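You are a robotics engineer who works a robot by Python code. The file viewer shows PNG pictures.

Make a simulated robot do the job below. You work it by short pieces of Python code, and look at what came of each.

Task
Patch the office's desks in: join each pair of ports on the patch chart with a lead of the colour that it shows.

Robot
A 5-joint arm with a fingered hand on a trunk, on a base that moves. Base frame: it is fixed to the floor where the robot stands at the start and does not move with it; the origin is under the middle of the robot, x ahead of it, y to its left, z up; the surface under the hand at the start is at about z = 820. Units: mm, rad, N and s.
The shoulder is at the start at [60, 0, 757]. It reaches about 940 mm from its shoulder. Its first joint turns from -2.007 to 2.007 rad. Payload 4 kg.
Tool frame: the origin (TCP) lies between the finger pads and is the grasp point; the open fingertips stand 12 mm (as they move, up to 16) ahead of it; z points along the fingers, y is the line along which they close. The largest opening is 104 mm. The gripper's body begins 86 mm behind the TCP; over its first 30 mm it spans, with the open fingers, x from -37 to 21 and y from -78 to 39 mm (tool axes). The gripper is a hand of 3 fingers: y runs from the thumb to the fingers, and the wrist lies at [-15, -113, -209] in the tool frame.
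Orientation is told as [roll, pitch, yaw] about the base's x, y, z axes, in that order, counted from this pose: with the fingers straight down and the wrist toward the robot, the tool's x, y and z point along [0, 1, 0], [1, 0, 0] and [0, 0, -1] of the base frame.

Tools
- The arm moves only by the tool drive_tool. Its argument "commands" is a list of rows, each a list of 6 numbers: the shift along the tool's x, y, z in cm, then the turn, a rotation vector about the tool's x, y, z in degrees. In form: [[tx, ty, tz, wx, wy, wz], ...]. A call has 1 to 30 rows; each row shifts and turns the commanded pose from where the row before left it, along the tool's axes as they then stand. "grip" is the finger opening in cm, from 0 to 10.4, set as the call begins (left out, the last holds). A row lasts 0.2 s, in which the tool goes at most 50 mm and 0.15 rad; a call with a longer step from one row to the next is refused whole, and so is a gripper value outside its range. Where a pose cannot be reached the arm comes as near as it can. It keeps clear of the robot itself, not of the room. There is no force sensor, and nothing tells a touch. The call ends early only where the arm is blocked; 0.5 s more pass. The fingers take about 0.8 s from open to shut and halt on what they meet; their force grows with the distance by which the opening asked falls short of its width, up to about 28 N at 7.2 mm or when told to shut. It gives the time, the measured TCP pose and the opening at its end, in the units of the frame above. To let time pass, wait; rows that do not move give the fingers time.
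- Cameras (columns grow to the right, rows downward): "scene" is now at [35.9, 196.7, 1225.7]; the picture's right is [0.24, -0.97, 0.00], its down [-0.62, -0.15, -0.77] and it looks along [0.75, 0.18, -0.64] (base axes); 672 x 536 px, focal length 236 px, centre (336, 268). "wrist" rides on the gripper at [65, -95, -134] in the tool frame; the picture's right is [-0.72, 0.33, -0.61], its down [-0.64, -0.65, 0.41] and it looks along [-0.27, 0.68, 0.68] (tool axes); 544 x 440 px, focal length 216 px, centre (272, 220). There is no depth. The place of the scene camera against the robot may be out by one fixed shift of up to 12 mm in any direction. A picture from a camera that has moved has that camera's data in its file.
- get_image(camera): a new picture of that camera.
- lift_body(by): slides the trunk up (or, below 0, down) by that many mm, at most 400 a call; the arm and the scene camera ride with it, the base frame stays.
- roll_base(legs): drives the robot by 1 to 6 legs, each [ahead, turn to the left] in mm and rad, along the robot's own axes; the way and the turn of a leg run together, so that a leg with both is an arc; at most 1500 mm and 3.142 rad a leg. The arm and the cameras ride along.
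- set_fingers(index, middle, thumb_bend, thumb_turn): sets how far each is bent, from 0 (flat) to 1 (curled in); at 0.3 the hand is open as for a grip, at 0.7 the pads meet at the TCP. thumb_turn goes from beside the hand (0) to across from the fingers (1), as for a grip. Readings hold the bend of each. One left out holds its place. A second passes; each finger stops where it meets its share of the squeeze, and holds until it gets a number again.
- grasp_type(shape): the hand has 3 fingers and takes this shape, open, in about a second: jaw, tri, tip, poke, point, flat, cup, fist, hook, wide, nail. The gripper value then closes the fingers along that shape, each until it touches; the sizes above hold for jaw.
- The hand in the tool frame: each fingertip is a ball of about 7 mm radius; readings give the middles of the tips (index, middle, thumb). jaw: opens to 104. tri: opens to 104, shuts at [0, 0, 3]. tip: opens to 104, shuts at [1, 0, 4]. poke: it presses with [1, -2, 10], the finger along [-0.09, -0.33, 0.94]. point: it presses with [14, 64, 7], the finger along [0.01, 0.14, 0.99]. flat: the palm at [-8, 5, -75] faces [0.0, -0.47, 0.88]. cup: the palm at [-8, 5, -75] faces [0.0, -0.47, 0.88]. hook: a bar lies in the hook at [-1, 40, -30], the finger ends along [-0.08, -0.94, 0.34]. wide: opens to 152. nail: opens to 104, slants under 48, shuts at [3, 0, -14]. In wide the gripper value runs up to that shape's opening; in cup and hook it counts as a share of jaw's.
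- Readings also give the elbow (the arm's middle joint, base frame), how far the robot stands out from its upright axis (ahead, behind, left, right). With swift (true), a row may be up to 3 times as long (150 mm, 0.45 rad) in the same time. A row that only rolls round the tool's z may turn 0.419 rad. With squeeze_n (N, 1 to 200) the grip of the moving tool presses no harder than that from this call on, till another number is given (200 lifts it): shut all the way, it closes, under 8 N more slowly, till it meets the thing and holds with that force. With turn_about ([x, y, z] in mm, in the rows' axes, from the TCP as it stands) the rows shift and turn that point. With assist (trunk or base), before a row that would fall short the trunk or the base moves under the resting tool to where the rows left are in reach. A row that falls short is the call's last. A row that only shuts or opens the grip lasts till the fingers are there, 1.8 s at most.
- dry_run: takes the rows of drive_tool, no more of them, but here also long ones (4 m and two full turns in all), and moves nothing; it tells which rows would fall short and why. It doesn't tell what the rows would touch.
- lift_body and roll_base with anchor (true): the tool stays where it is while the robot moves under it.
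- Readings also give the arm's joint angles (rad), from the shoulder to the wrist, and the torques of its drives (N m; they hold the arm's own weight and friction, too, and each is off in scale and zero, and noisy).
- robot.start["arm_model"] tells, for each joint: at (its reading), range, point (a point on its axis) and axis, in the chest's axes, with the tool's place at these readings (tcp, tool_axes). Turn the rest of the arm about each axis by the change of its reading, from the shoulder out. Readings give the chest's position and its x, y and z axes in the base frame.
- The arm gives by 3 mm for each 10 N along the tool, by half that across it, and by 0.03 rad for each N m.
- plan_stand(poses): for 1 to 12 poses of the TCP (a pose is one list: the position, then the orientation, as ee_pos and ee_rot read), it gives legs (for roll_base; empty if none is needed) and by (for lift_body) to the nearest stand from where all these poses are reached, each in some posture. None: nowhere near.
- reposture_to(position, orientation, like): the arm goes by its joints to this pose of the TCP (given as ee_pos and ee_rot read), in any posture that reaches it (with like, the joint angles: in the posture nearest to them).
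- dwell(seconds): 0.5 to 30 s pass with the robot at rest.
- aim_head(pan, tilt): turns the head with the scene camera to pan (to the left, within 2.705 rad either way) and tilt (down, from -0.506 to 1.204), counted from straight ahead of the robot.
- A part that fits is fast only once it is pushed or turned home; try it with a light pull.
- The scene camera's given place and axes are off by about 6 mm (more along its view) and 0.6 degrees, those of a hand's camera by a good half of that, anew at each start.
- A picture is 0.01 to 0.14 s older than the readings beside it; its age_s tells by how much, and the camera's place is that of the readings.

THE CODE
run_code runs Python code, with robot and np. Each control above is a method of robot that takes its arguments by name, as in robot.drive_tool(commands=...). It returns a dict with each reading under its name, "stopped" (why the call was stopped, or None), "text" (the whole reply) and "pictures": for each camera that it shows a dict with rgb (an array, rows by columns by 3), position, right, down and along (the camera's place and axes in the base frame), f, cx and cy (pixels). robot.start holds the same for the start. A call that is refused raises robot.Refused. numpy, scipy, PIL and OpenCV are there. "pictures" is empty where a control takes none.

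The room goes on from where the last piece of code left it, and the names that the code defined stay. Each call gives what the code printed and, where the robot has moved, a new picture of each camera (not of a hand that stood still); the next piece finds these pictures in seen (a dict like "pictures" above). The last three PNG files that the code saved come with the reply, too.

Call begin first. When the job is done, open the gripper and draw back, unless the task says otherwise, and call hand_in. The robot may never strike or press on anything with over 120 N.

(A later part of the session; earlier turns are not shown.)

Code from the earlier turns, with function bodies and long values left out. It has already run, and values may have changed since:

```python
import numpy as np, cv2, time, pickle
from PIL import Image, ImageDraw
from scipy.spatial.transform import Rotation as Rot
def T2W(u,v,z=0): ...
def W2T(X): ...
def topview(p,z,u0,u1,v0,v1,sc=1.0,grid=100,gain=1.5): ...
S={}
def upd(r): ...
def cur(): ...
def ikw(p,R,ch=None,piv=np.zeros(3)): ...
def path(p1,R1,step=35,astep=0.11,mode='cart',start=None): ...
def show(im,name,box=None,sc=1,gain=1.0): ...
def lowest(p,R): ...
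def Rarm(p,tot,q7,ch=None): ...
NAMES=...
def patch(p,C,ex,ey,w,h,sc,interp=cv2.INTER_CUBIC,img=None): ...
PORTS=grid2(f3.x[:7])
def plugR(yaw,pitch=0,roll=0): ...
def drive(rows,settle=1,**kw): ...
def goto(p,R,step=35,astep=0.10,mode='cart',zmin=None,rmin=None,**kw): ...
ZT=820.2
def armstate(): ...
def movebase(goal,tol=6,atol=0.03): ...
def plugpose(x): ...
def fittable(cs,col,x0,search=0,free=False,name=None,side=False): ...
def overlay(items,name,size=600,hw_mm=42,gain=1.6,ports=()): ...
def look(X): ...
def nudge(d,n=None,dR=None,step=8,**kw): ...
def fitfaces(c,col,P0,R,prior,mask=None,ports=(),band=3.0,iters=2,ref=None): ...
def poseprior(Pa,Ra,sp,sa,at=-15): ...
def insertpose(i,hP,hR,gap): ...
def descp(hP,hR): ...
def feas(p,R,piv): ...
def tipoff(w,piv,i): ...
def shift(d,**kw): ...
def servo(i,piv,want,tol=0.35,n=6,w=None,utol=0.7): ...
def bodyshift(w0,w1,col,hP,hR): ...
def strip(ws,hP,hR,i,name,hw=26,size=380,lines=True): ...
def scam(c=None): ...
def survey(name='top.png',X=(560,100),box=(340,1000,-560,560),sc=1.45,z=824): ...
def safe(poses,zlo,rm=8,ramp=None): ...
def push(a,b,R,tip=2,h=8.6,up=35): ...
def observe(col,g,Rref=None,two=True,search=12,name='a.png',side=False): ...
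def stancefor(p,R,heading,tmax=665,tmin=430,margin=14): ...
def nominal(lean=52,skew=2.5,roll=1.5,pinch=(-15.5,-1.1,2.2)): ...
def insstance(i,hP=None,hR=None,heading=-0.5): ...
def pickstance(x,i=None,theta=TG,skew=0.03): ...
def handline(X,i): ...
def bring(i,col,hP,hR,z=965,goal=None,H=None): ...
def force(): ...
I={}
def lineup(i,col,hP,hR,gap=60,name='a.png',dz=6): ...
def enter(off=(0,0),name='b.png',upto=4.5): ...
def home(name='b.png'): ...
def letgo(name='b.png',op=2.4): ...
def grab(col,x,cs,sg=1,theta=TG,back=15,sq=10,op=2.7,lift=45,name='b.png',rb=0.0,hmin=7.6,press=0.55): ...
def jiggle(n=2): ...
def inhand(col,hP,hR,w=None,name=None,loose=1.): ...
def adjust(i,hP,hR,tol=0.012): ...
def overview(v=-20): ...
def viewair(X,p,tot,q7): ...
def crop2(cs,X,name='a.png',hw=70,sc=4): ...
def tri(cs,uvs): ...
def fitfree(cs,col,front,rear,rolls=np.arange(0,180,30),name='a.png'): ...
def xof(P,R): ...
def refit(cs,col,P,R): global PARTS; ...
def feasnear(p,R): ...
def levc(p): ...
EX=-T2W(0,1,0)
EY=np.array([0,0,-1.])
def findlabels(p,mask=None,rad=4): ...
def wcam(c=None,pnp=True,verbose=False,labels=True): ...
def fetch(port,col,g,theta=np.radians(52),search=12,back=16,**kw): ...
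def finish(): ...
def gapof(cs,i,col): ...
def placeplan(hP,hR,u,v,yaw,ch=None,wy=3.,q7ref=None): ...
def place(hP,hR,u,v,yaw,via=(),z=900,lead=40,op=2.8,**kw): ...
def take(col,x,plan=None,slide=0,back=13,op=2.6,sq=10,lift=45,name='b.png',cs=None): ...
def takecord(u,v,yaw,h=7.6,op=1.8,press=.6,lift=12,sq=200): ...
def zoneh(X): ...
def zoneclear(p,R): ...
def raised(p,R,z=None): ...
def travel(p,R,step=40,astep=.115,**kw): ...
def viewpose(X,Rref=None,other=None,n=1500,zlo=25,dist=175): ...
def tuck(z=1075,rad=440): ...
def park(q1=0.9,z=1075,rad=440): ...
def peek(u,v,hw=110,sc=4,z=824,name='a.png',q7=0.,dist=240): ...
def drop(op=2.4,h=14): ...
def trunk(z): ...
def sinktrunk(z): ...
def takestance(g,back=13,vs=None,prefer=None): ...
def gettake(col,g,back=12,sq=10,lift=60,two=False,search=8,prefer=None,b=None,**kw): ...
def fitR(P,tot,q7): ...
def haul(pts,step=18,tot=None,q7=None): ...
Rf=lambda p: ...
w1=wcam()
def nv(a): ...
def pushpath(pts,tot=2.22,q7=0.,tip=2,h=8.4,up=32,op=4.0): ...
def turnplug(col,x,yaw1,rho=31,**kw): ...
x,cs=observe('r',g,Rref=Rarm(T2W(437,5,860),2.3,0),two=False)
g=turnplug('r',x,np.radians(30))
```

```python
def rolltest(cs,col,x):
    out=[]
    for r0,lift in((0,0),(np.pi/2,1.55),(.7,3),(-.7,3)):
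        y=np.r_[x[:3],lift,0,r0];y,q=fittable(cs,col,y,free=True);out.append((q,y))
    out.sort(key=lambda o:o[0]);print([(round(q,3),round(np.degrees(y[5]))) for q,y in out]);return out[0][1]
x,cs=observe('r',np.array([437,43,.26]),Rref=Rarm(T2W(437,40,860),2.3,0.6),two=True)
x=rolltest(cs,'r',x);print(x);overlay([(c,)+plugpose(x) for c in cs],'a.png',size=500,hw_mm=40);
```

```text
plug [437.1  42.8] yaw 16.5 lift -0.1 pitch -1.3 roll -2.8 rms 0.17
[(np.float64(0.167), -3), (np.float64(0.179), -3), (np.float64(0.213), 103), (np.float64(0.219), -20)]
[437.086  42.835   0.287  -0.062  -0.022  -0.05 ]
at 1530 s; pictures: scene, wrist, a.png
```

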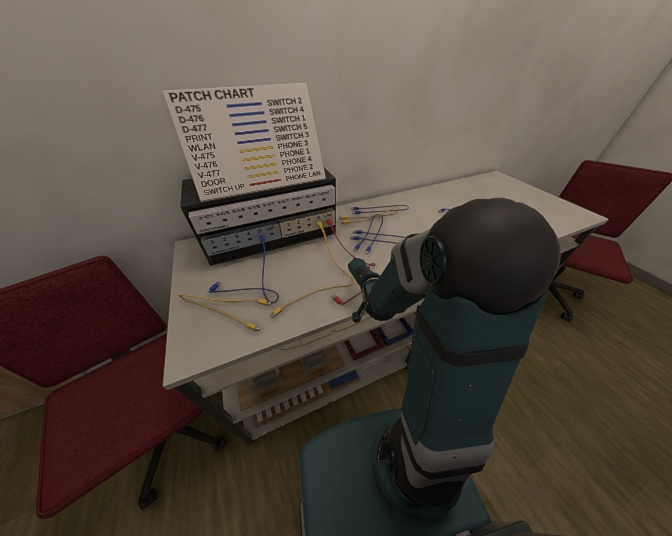

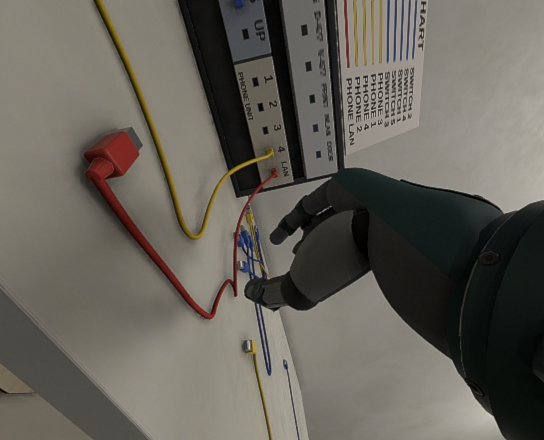

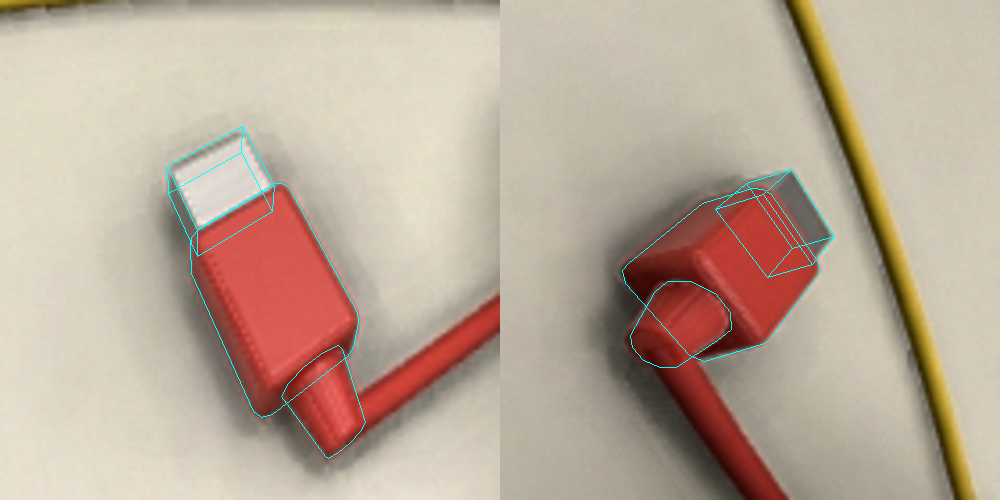

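```python
x,cs=fetch('SUP','r',x[:3],search=4)
hP,hR=grab('r',x,cs,theta=np.radians(53),back=15,sq=9,name='c.png')
hP,hR,w=inhand('r',hP,hR,name='b.png')
```

```text
stand [-175.     341.675   -1.5  ]
plug [437.2  43.1] yaw 17.3 lift -0.8 pitch -0.5 roll -2.3 rms 0.14
skew 1.3 q [-1.032  0.613  2.011 -0.573  1.104]
before closing: pinch [-14.43   0.56   2.94] skew 1.4 roll 0.2 lean 53.3 wrist 0.67
opening 11.7 [[1.3, 11.5, 3.9], [3.3, -14.1, 2.8]]
in hand: pinch [-13.93  -1.13   3.19] skew -1.9 roll 0.2 lean 56.1 rms 12 | prior pinch [-14.43  -0.75   2.94] skew 1.2 roll 0.2 lean 53.3
at 1557 s; pictures: scene, wrist, a.png, c.png, b.png
```

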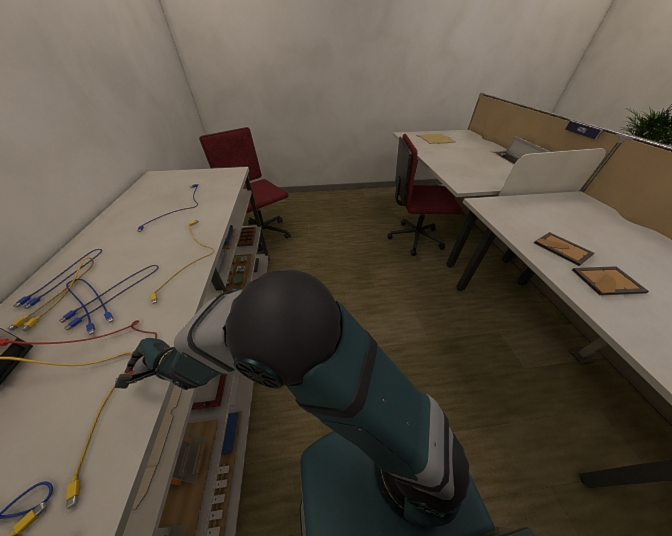

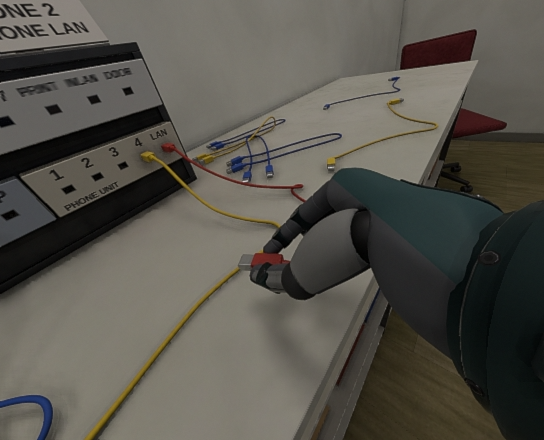

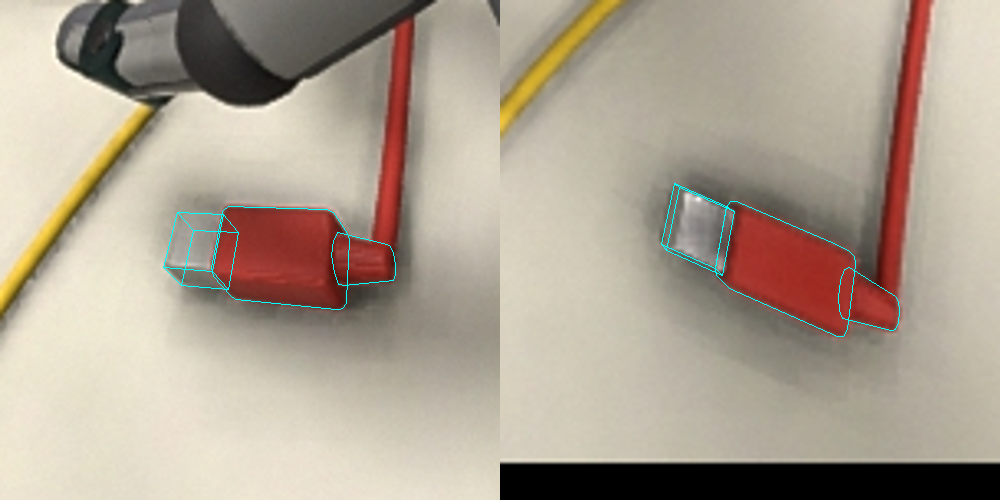

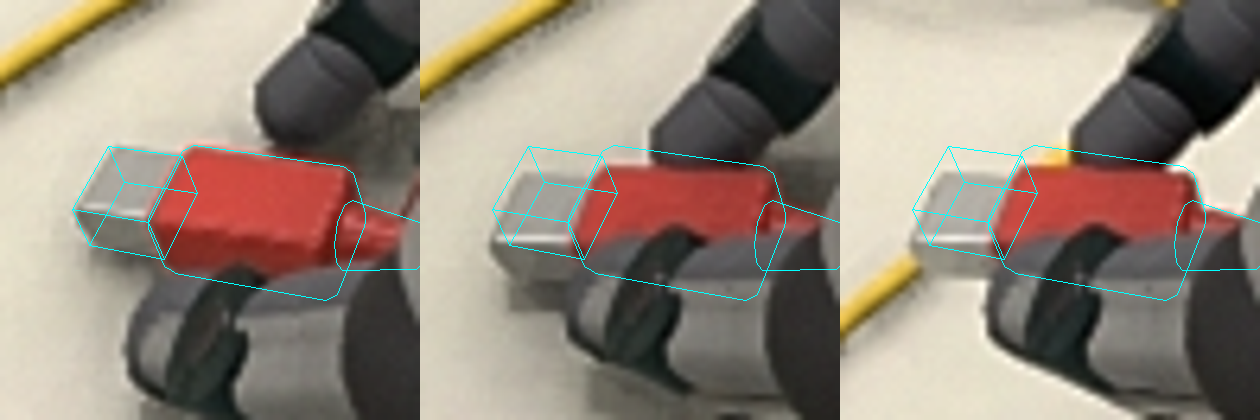

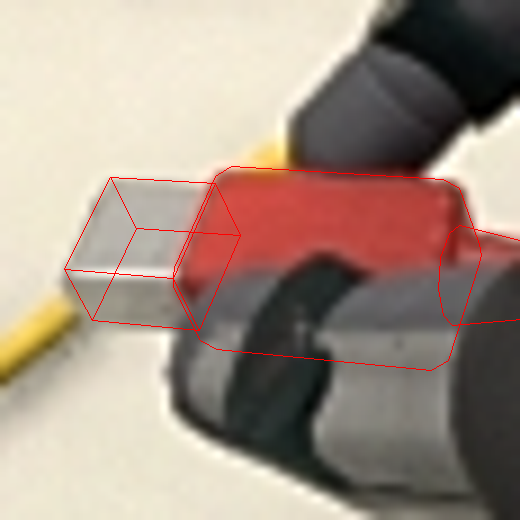

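```python
i=NAMES.index('SUP');hP,hR,wh=bring(i,'r',hP,hR,goal=insstance(i,*nominal(50,-1)))
hP,hR=lineup(i,'r',hP,hR)
```

```text
legs [[0.0, -0.44], [-336.44, 0.0], [0.0, 0.41], [-135.25, 0.0], [0.0, 1.27], [110.0, 0.0]]
base [ 38.672 766.419  -0.234] goal [ 40.    767.755  -0.25 ] wall 64 sim 47
in hand: pinch [-15.07  -1.27   3.58] skew -0.4 roll 2.1 lean 52.0 rms 24 | prior pinch [-14.43  -1.2    2.94] skew 1.2 roll 0.2 lean 53.3
stand: (array([0.564, 0.997, 0.943, 0.12 , 1.095]), np.float64(0.011275554781193622)) True
in hand: pinch [-14.88  -1.37   3.48] skew 0.4 roll 3.4 lean 53.9 rms 17 | prior pinch [-14.43  -1.2    2.94] skew 1.2 roll 0.2 lean 53.3
in hand: pinch [-14.9   -1.35   3.44] skew 0.7 roll 2.6 lean 53.9 rms 19 | prior pinch [-14.43  -1.2    2.94] skew 1.2 roll 0.2 lean 53.3
stand err 0.038 [0.564 0.988 0.978 0.063 1.101] True
at 1605 s; pictures: scene, wrist, a.png
```

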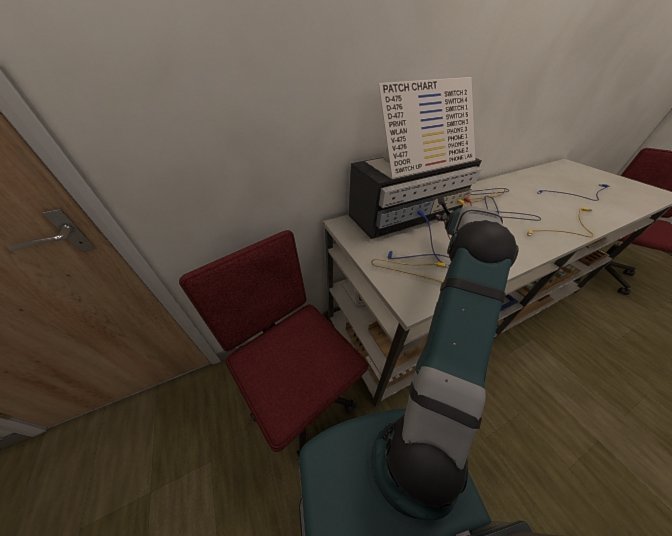

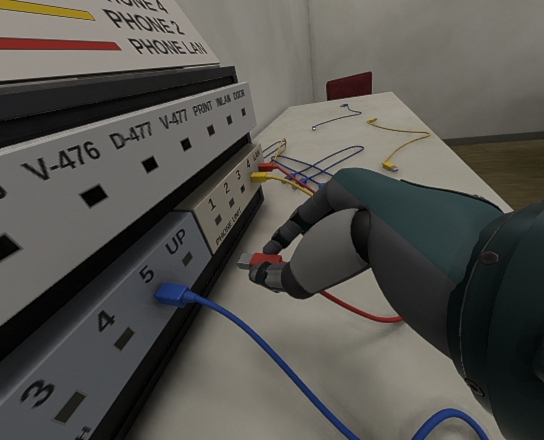

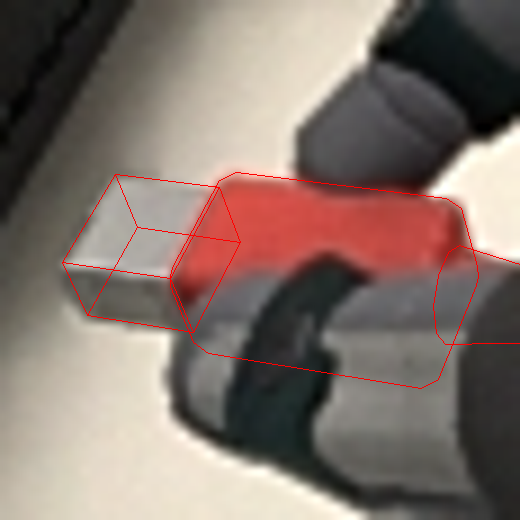

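```python
finish()
```

```text
since the fit [ 0.397 -2.162  4.846]
start [-3.38  -0.332 -0.001] F -0.5 ports 21
  [-0.733 -0.043  0.243] [-0.003  0.302 -0.653] depth -0.7 F -0.4
  [-0.735 -0.029  0.247] [ 0.001  0.263 -0.574] depth -0.7 F -0.2
  [ 1.079 -0.104 -0.697] [ 0.927 -0.304  0.82 ] depth 0.2 F 3.3
  [ 2.108 -0.094  0.373] [ 1.972 -0.034 -2.163] depth 0.2 F 8.5
NOT IN
at 1615 s; pictures: scene, wrist, a.png
```

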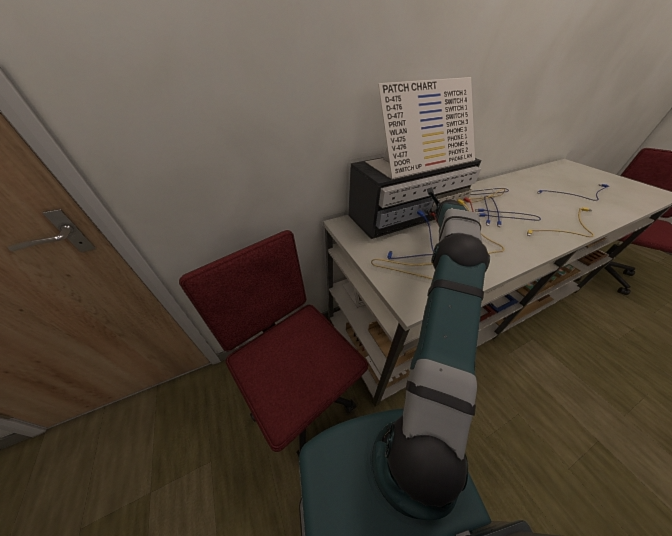

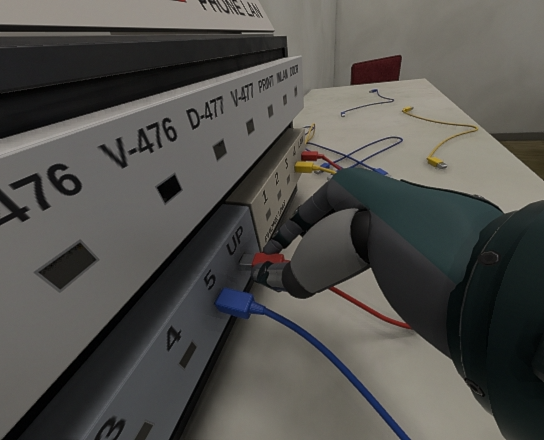

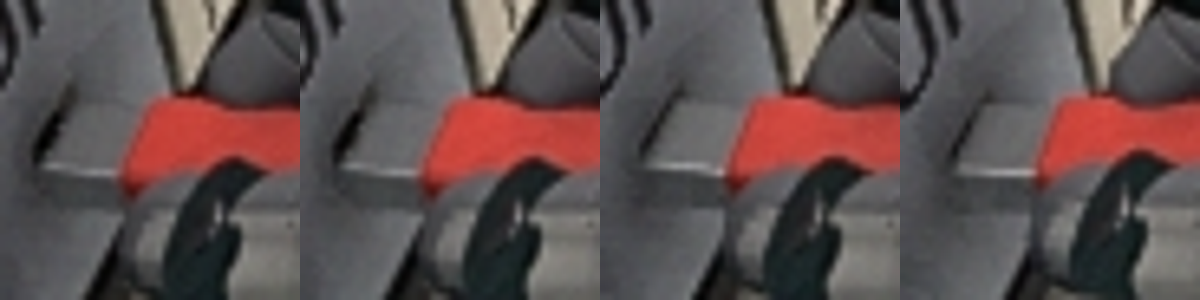

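```python
shift([-9,0,0]);w=wcam();print(force(),S['fingertips'][::2],S['opening'])
hP0,hR0=I['hP'],I['hR'];print(descp(hP0,hR0))
hP,hR,_=inhand('r',hP,hR,w=w);piv=hP+12*hR[:,0];print(tipoff(w,piv,i),tipoff(w,I['piv'],i),tipoff(I['w0'],piv,i))
overlay([(w,w['tp']+w['tR']@hP,w['tR']@hR),(w,w['tp']+w['tR']@hP0,w['tR']@hR0),(I['w0'],I['w0']['tp']+I['w0']['tR']@hP0,I['w0']['tR']@hR0)],'a.png',size=560,hw_mm=26,ports=[i],gain=2.2);
```

```text
-0.3409040124009268 [[0.2, 11.1, 4.0], [2.5, -14.5, 2.9]] 10.2
pinch [-14.64  -1.35   3.43] skew 0.9 roll 2.5 lean 49.6
in hand: pinch [-15.05  -1.25   3.28] skew 2.0 roll 1.5 lean 53.1 rms 21 | prior pinch [-14.43  -1.15   2.94] skew 1.2 roll 0.2 lean 53.3
[-2.877 -0.317 -1.714] [-3.032  0.442 -0.2  ] [-3.225 -1.092 -1.515]
at 1616 s; pictures: scene, wrist, a.png
```

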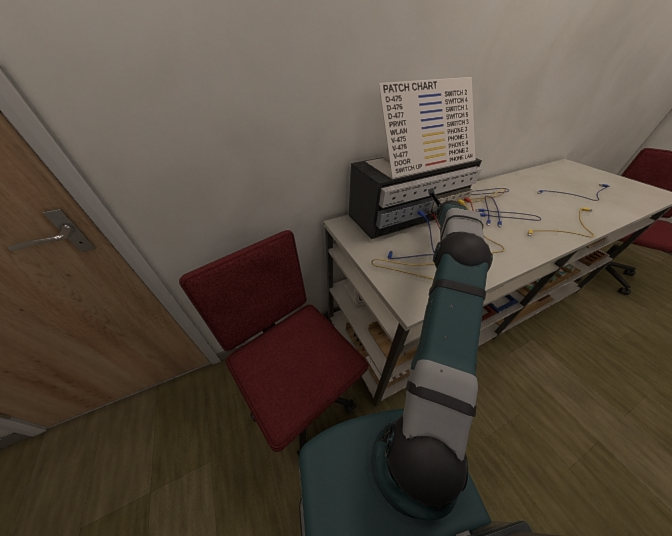

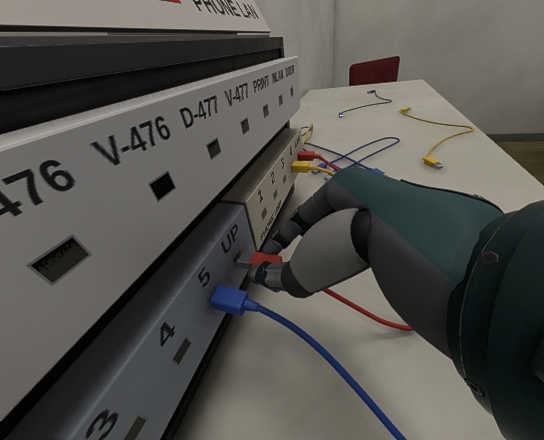

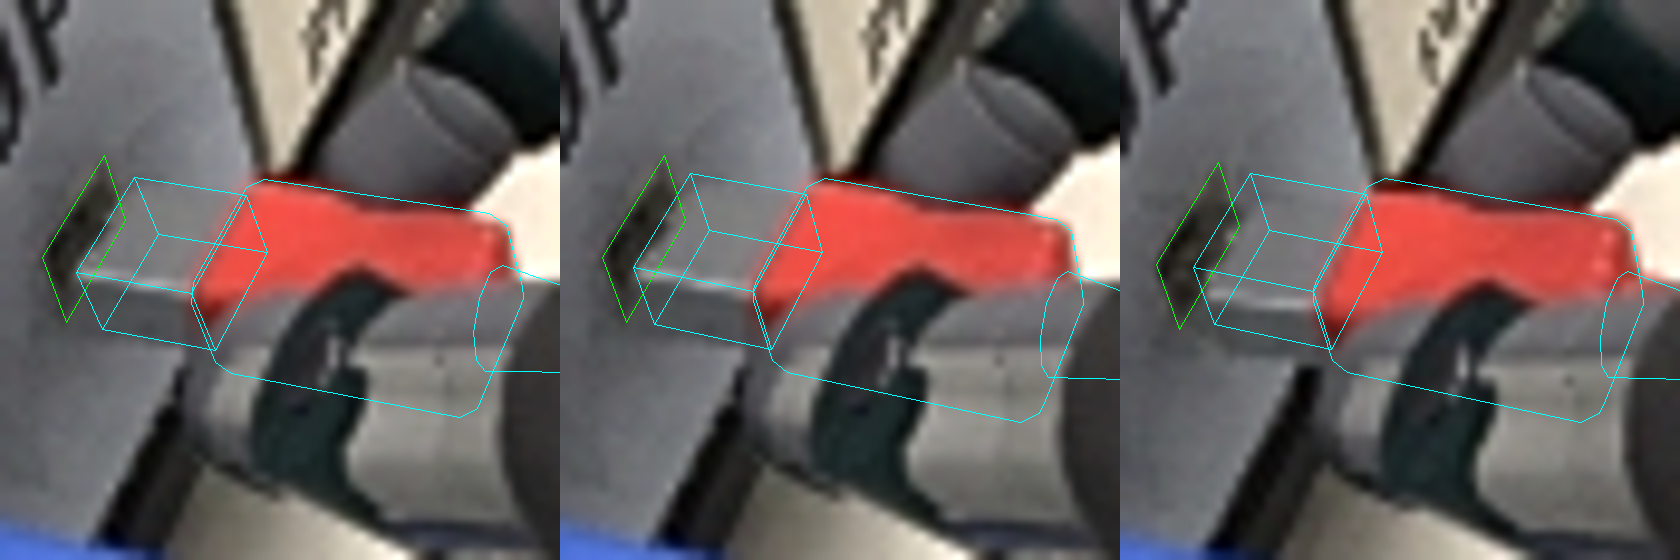

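```python
def refine(w,hP,hR,col,i,loose=.6):
    pr=poseprior(hP,hR,np.array([1,.25,.4])*loose,np.array([.02,.08,.014])*loose)
    P,R,q,cv=fitfaces(w,col,w['tp']+w['tR']@hP,w['tR']@hR,lambda P,R:pr(w['tR'].T@(P-w['tp']),w['tR'].T@R),ports=[i],iters=2)
    return w['tR'].T@(P-w['tp']),w['tR'].T@R,q
def enter(off=(0,0),name='b.png',upto=4.0,redo=False):
    i,col,hP,hR,piv=[I[k] for k in('i','col','hP','hR','piv')];off=np.array(off,float)
    if tipoff(wcam(),piv,i)[0]<-20 or redo:
        p,R,_=feas(*insertpose(i,hP,hR,16),piv);R=feas(*insertpose(i,hP,hR,0),piv)[1];p,R,_=feas(PORTS[i]+T2W(-14,0,0)-R@piv,R,piv);goto(p,R,step=12,astep=.04)
        w=servo(i,piv,[-10,*off],tol=.8,n=2,utol=2);P,R,q=refine(w,hP,hR,col,i);d=W2T(w['tR']@(P+12*R[:,0]-piv))
        print('near fit:',descp(P,R),'rms %.0f'%q,'tip moved',np.round(d,2))
        if np.abs(d).max()<3: hP=(hP+2*P)/3;hR=Rot.from_matrix([hR,R,R]).mean().as_matrix();piv=hP+12*hR[:,0];I.update(hP=hP,hR=hR,piv=piv)
    w0=servo(i,piv,[-3,*off]);I['w0']=w0;ws=[w0];F0=force();print('start',tipoff(w0,piv,i),'F %.1f'%F0,'ports',w0['np'],'opening',S['opening']);ok=False;dep=[-3]
    for g in np.arange(-1,upto+3,1.5):
        w=servo(i,piv,[g,*off],n=2 if g<0 else 1,w=ws[-1],tol=.4,utol=.6);ws.append(w);bs=bodyshift(w0,w,col,hP,hR);t=tipoff(w,piv,i);d=t[0]-bs[0]/1.05;dep.append(d)
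        print(' ',t,bs,'depth %.1f F %.1f'%(d,force()))
        if d>upto-.7: ok=True;break
        if abs(bs[1])>2.2 or (bs[0]>1.3 and d-dep[-2]<0.35) or bs[0]>2.6 or (force()>6.5 and d<2.8): break
    if name:
        a=overlay([(w0,w0['tp']+w0['tR']@hP,w0['tR']@hR)],None,size=300,hw_mm=20,ports=[i],gain=2.0)
        strip([ws[0]]+ws[-2:],hP,hR,i,name,lines=False,hw=20,size=300);show(np.hstack([a,np.array(Image.open(name))]),name)
    I['w']=w;I['off']=off;return ok
def finish(**kw):
    ok=enter(name='a.png',**kw)
    if ok:
        ok=home(None)
        if ok: letgo()
    print('done' if ok else 'NOT IN');return ok
I.update(hP=hP,hR=hR,piv=piv);finish(redo=True)
```

```text
near fit: pinch [-14.68  -1.3    3.36] skew 1.8 roll 1.5 lean 53.6 rms 26 tip moved [-0.41  0.14 -0.33]
start [-2.595 -0.13  -0.075] F -0.3 ports 21 opening 10.6
  [-1.121  0.169  0.76 ] [-0.046  0.348 -0.8  ] depth -1.1 F -0.4
  [ 0.223 -0.332  0.219] [ 0.359 -0.021 -0.452] depth -0.1 F 1.3
  [ 0.961 -0.142  0.71 ] [ 1.068  0.73  -1.816] depth -0.1 F 3.3
  [ 1.837 -0.347  0.7  ] [ 1.917  0.771 -2.266] depth 0.0 F 8.7
NOT IN
at 1624 s; pictures: scene, wrist, a.png
```

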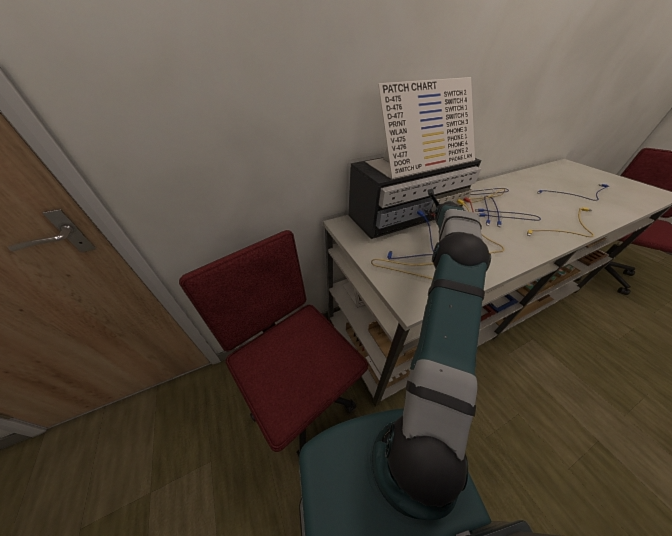

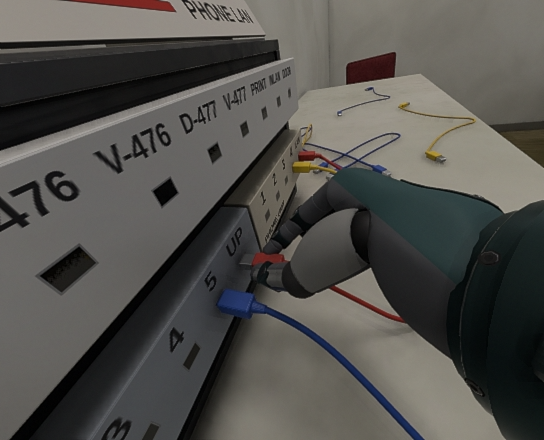

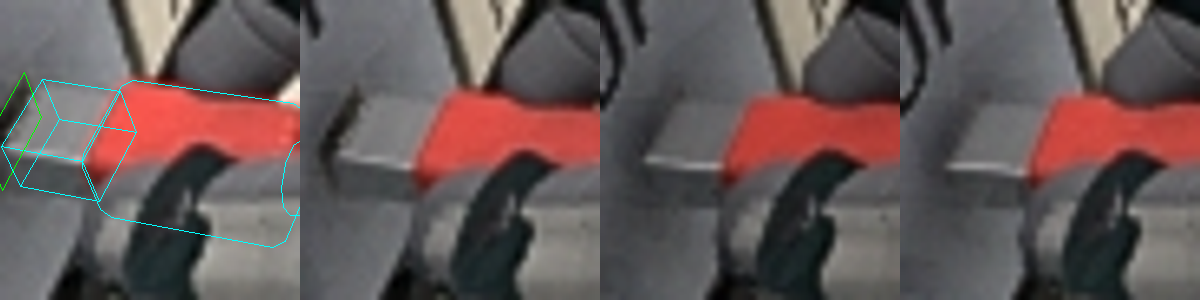

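```python
wc=I['w'];shift([-2.0,0,0]);w1=wcam();F1=force();shift([-7,0,0]);w2=wcam();print(F1,S['opening'],S['fingertips'][::2])
def portview(ws,i,name='a.png',sc=16,poses=None):
    ims=[]
    for k,w in enumerate(ws):
        im,_=patch(w,PORTS[i],EX,EY,34,40,sc);I_=show(im,None,None,1,2.6);d=ImageDraw.Draw(I_,'RGBA');cx,cy=17*sc,20*sc
        d.rectangle([cx-6.4*sc,cy-4.5*sc,cx+6.4*sc,cy+4.5*sc],outline=(0,255,0,140));ims.append(np.array(I_))
    show(np.hstack(ims),name)
portview([wc,w1,w2],i)
for w in(wc,w1,w2):
    P,R,q=refine(w,I['hP'],I['hR'],'r',i,loose=1.5);print(descp(P,R),q,tipoff(w,P+12*R[:,0],i),np.degrees(Rot.from_matrix(plugR(0).T@w['tR']@R).as_rotvec()))
```

```text
5.841797207013569 9.7 [[1.0, 10.0, 3.8], [3.1, -15.3, 3.5]]
pinch [-13.01  -1.16   3.12] skew 0.3 roll 1.9 lean 56.4 16.198048525044143 [-0.184  0.282 -0.306] [-0.59   4.631 -1.493]
pinch [-13.1   -1.13   3.08] skew 0.4 roll 1.8 lean 56.0 16.07651388614666 [-0.277  0.637 -0.074] [-0.661  4.256 -1.583]
pinch [-14.65  -1.19   3.22] skew 1.3 roll 3.7 lean 52.9 20.2907100134427 [-3.209  1.434 -0.153] [ 1.054  1.211 -2.5  ]
at 1626 s; pictures: scene, wrist, a.png
```

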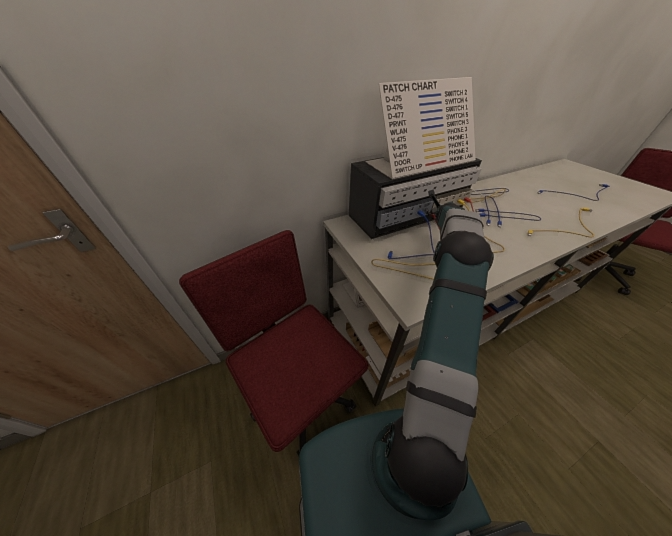

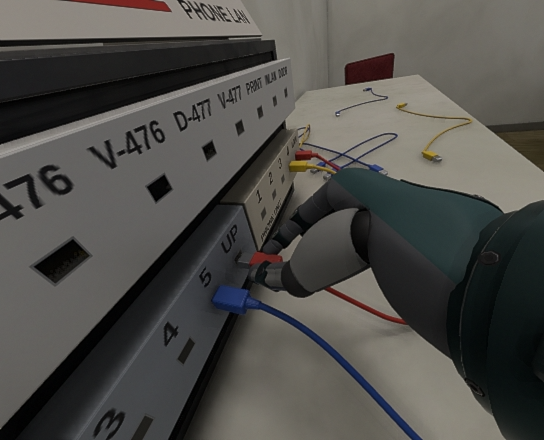

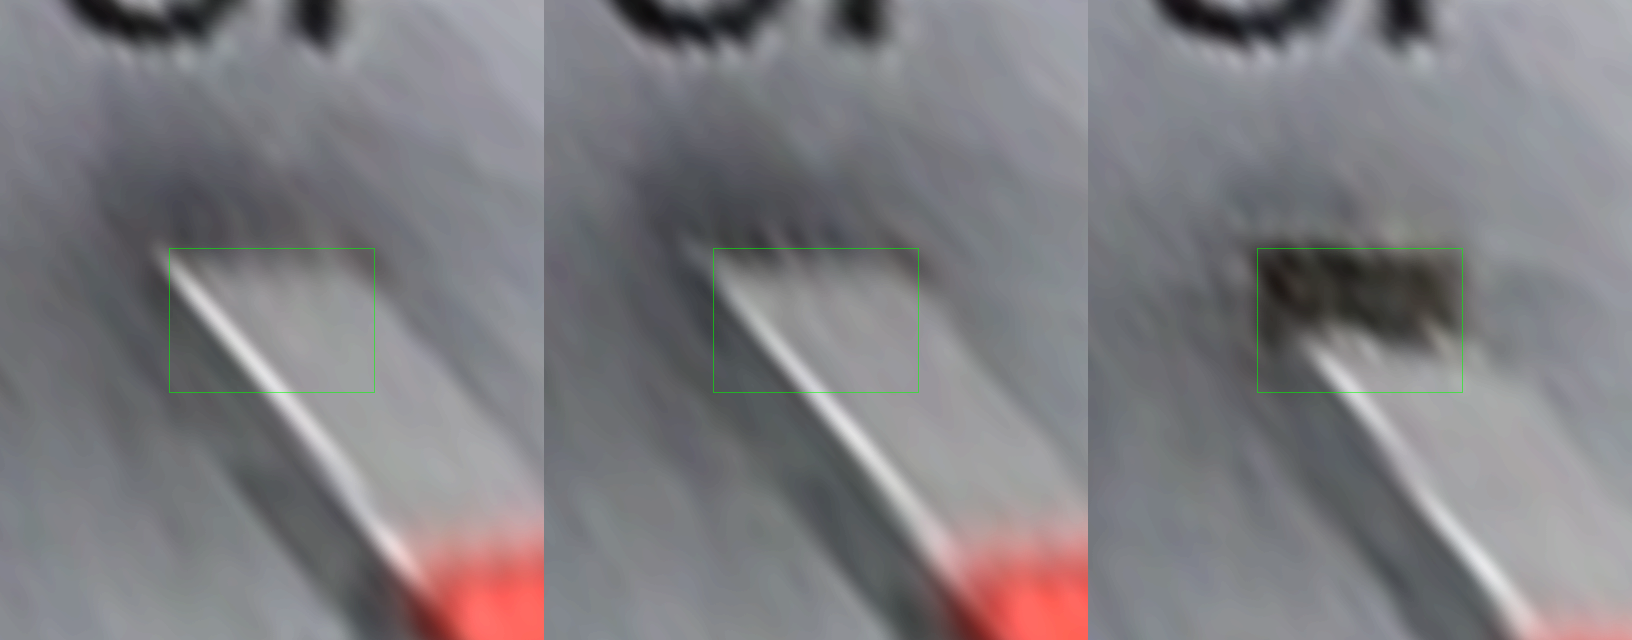

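```python
P,R,q=refine(w2,I['hP'],I['hR'],'r',i,loose=1.)
I.update(hP=P,hR=R,piv=P+12*R[:,0]);ok=finish(off=(-0.8,0.0))
if not ok: portview([I['w0'],I['w']],i,'b.png')
```

```text
start [-3.23  -0.987  0.061] F -0.4 ports 21 opening 9.8
  [-0.845 -1.012 -0.04 ] [-0.005  0.184 -0.469] depth -0.8 F -0.4
  [ 0.834 -0.311 -0.629] [-0.056  0.381 -0.936] depth 0.9 F -0.7
  [ 0.827 -0.76   0.138] [-0.025  0.382 -0.987] depth 0.9 F -0.0
  [ 3.939 -0.669  0.847] [ 0.915  0.878 -1.222] depth 3.1 F 3.1
  [ 4.327 -1.123  0.35 ] [ 1.011  0.321 -1.139] depth 3.4 F 5.0
  [ 7.116 -1.305 -0.058] [ 1.355  0.182 -1.553] depth 5.8 F 2.3
  [ 8.672 -0.448  0.212] [ 2.589 -0.045 -1.909] depth 6.2 F 5.0
  [ 9.539 -0.68   0.81 ] [ 3.366 -0.014 -2.346] depth 6.3 F 8.8
  [10.624 -0.773  1.165] [ 3.894  0.074 -2.282] depth 6.9 F 12.1
  [14.9   -0.751  1.093] [ 3.481 -0.069 -2.173] depth 11.6 F 11.5
  [16.067 -0.807  0.848] [ 3.553 -0.21  -1.922] depth 12.7 F 13.7
  [16.402 -0.764  0.808] [ 3.906 -0.402 -1.577] depth 12.7 F 16.3
  [17.261 -0.989  1.197] [ 4.75   0.184 -2.16 ] depth 12.7 F 20.7
pulled with 3.6 N [15.029 -0.843  0.066]
gap to the panel -0.7 0.1
done
at 1645 s; pictures: scene, wrist, a.png, b.png
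```

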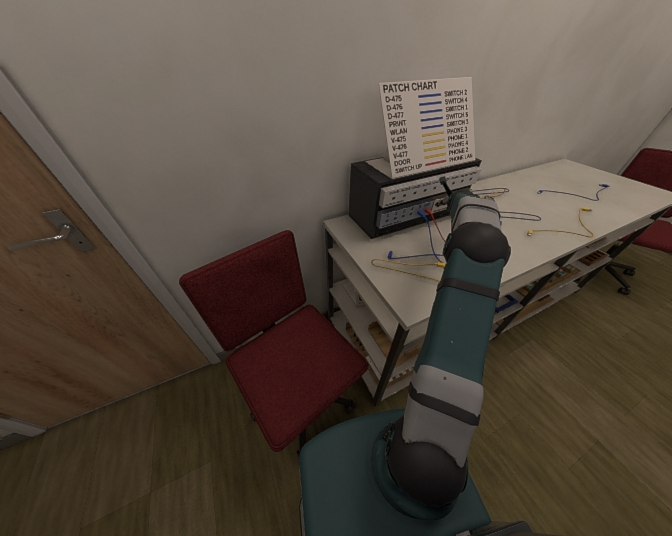

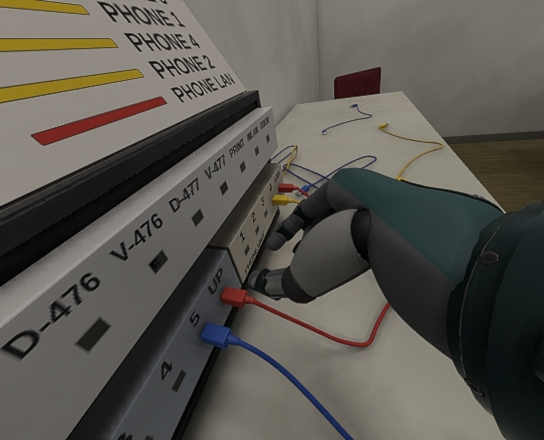

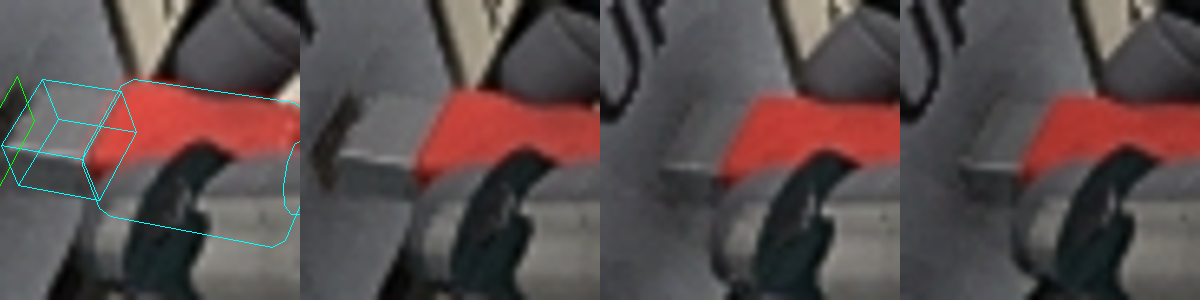

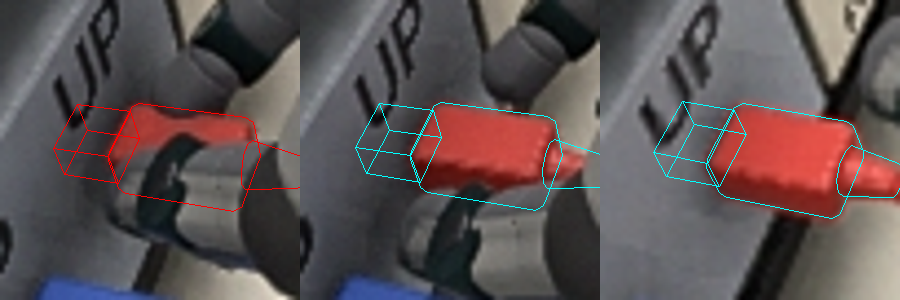

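```python
tuck();movebase(np.array([-60,380,-0.3]));park(0.9);c=survey(X=(560,200))
```

```text
at 1662 s; pictures: scene, wrist, top.png
```

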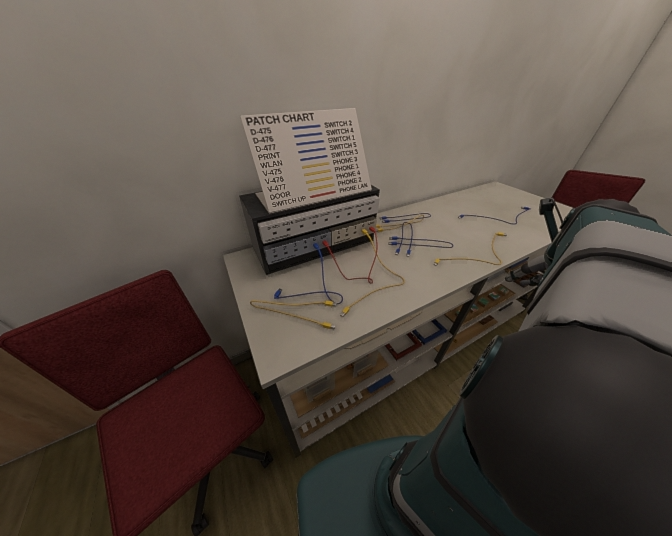

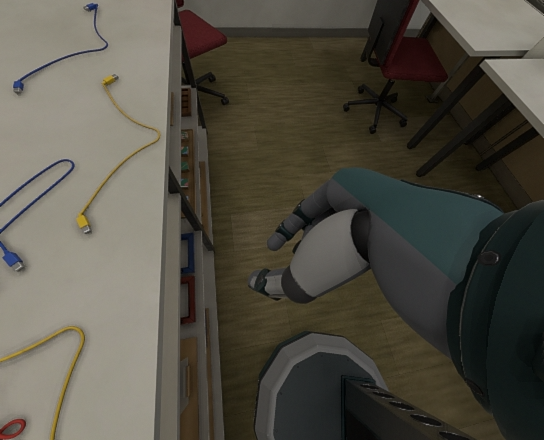

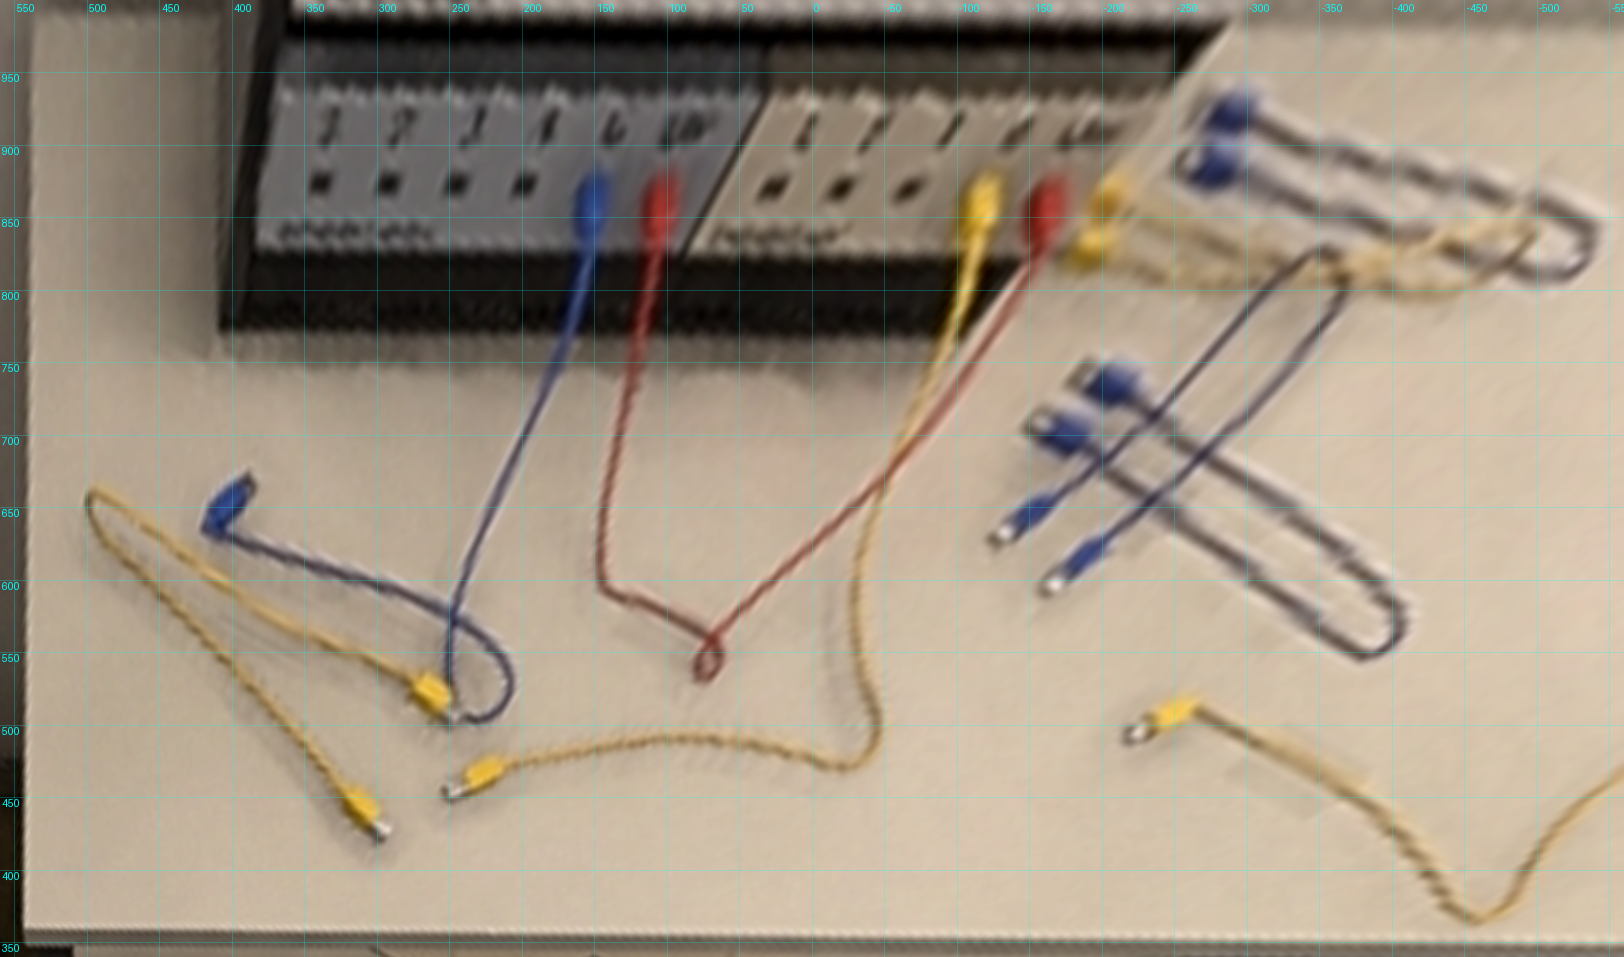

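```python
hP,hR=gettake('y',[435,306,np.radians(-138)],back=12,search=8);print(armstate())
haul([(420,280,960),(410,160,1020),(410,60,1020)],step=14);look(T2W(520,300,850));c=scam();topview(c,824,340,800,-200,560,1.6,50,1.45).save('c.png')
```

```text
stand [-60.  556.   -0.6]
plug [427.8 302.8] yaw -134.7 lift 0.0 pitch 0.0 roll 0.0 rms 0.24
take sg -1 lean 12 skew 2
off [-0.466 -0.124  0.403] wrist 0.19
opening 9.4
opening 9.3
(np.float64(2.468), np.float64(0.344))
at 1691 s; pictures: scene, wrist, a.png, b.png, c.png
```

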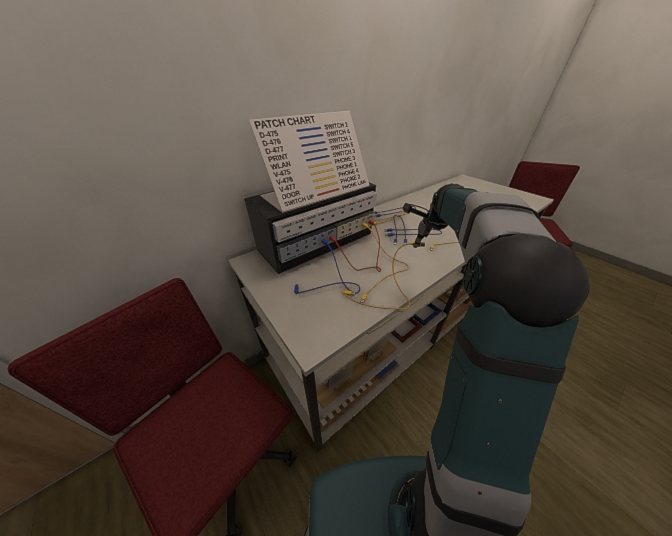

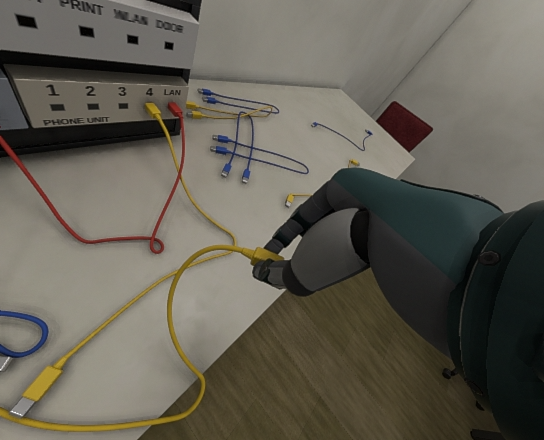

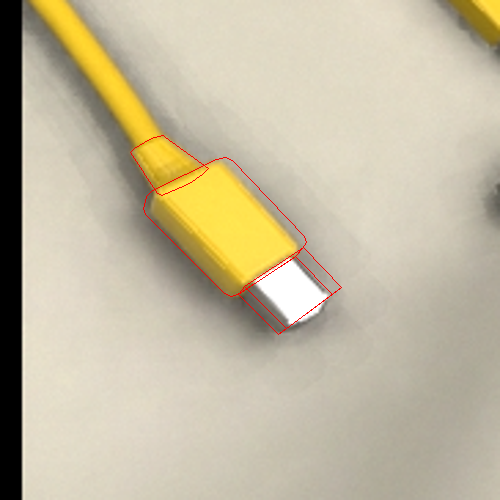

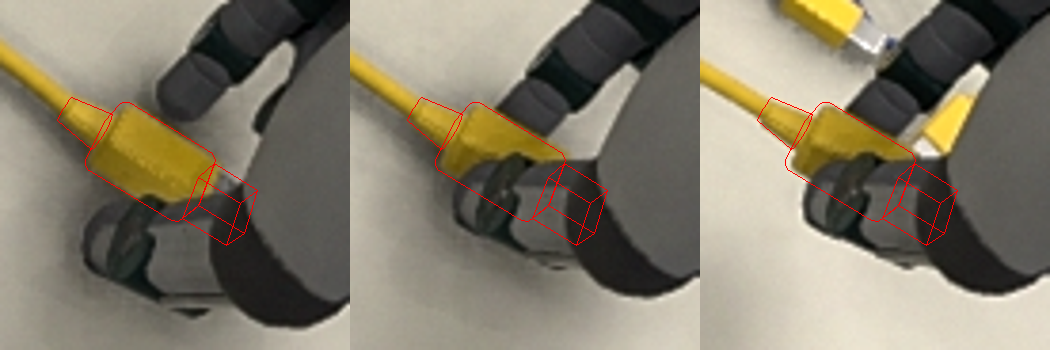

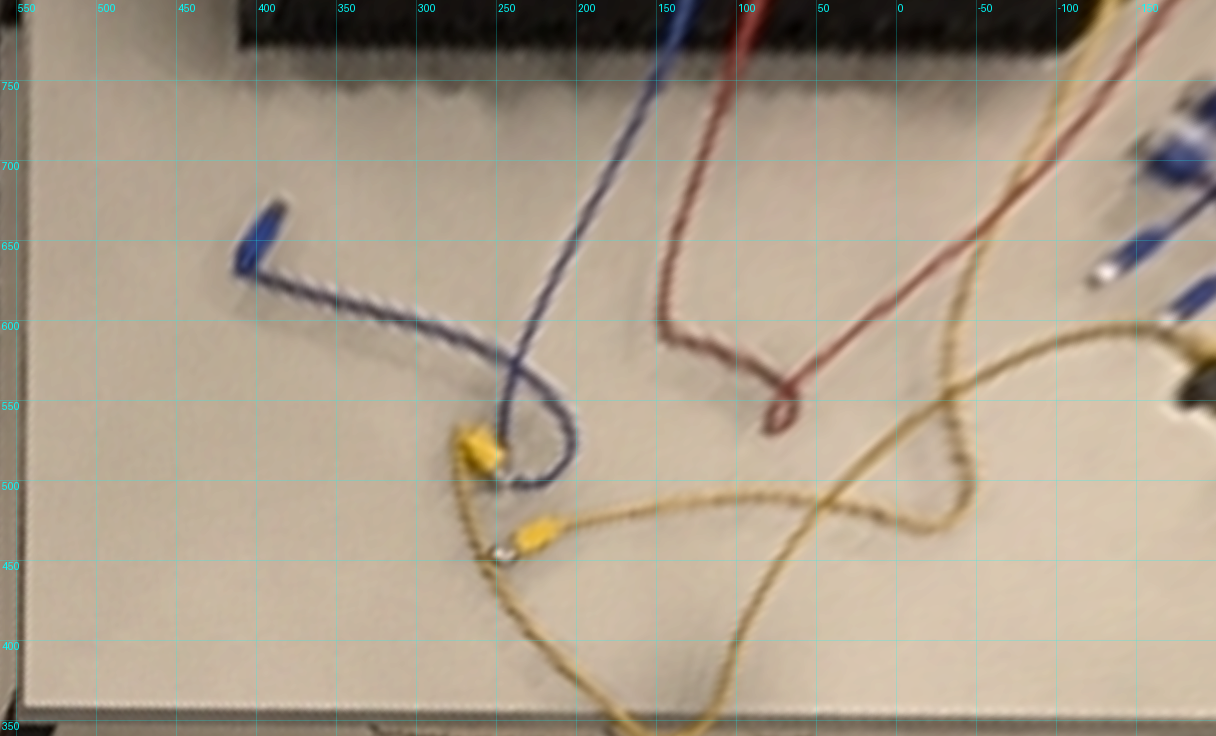

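```python
haul([(440,140,1110),(470,220,1150)],step=16);trunk(1230);X=W2T(cur()[0]);print(X)
haul([(450,330,1400)],step=12);upd(robot.dwell(seconds=2.5))
haul([(450,330,1365),(447,290,1320),(445,200,1240)],step=13);trunk(1080);haul([(440,70,1010),(435,-50,920),(430,-110,865)],step=15)
look(T2W(480,150,850));c=scam();topview(c,824,330,800,-300,560,1.6,50,1.45).save('c.png');print(lowest(*cur()))
```

```text
[ 470.266  217.849 1405.3  ]
(np.float64(853.0471679649529), 0)
at 1721 s; pictures: scene, wrist, c.png
```

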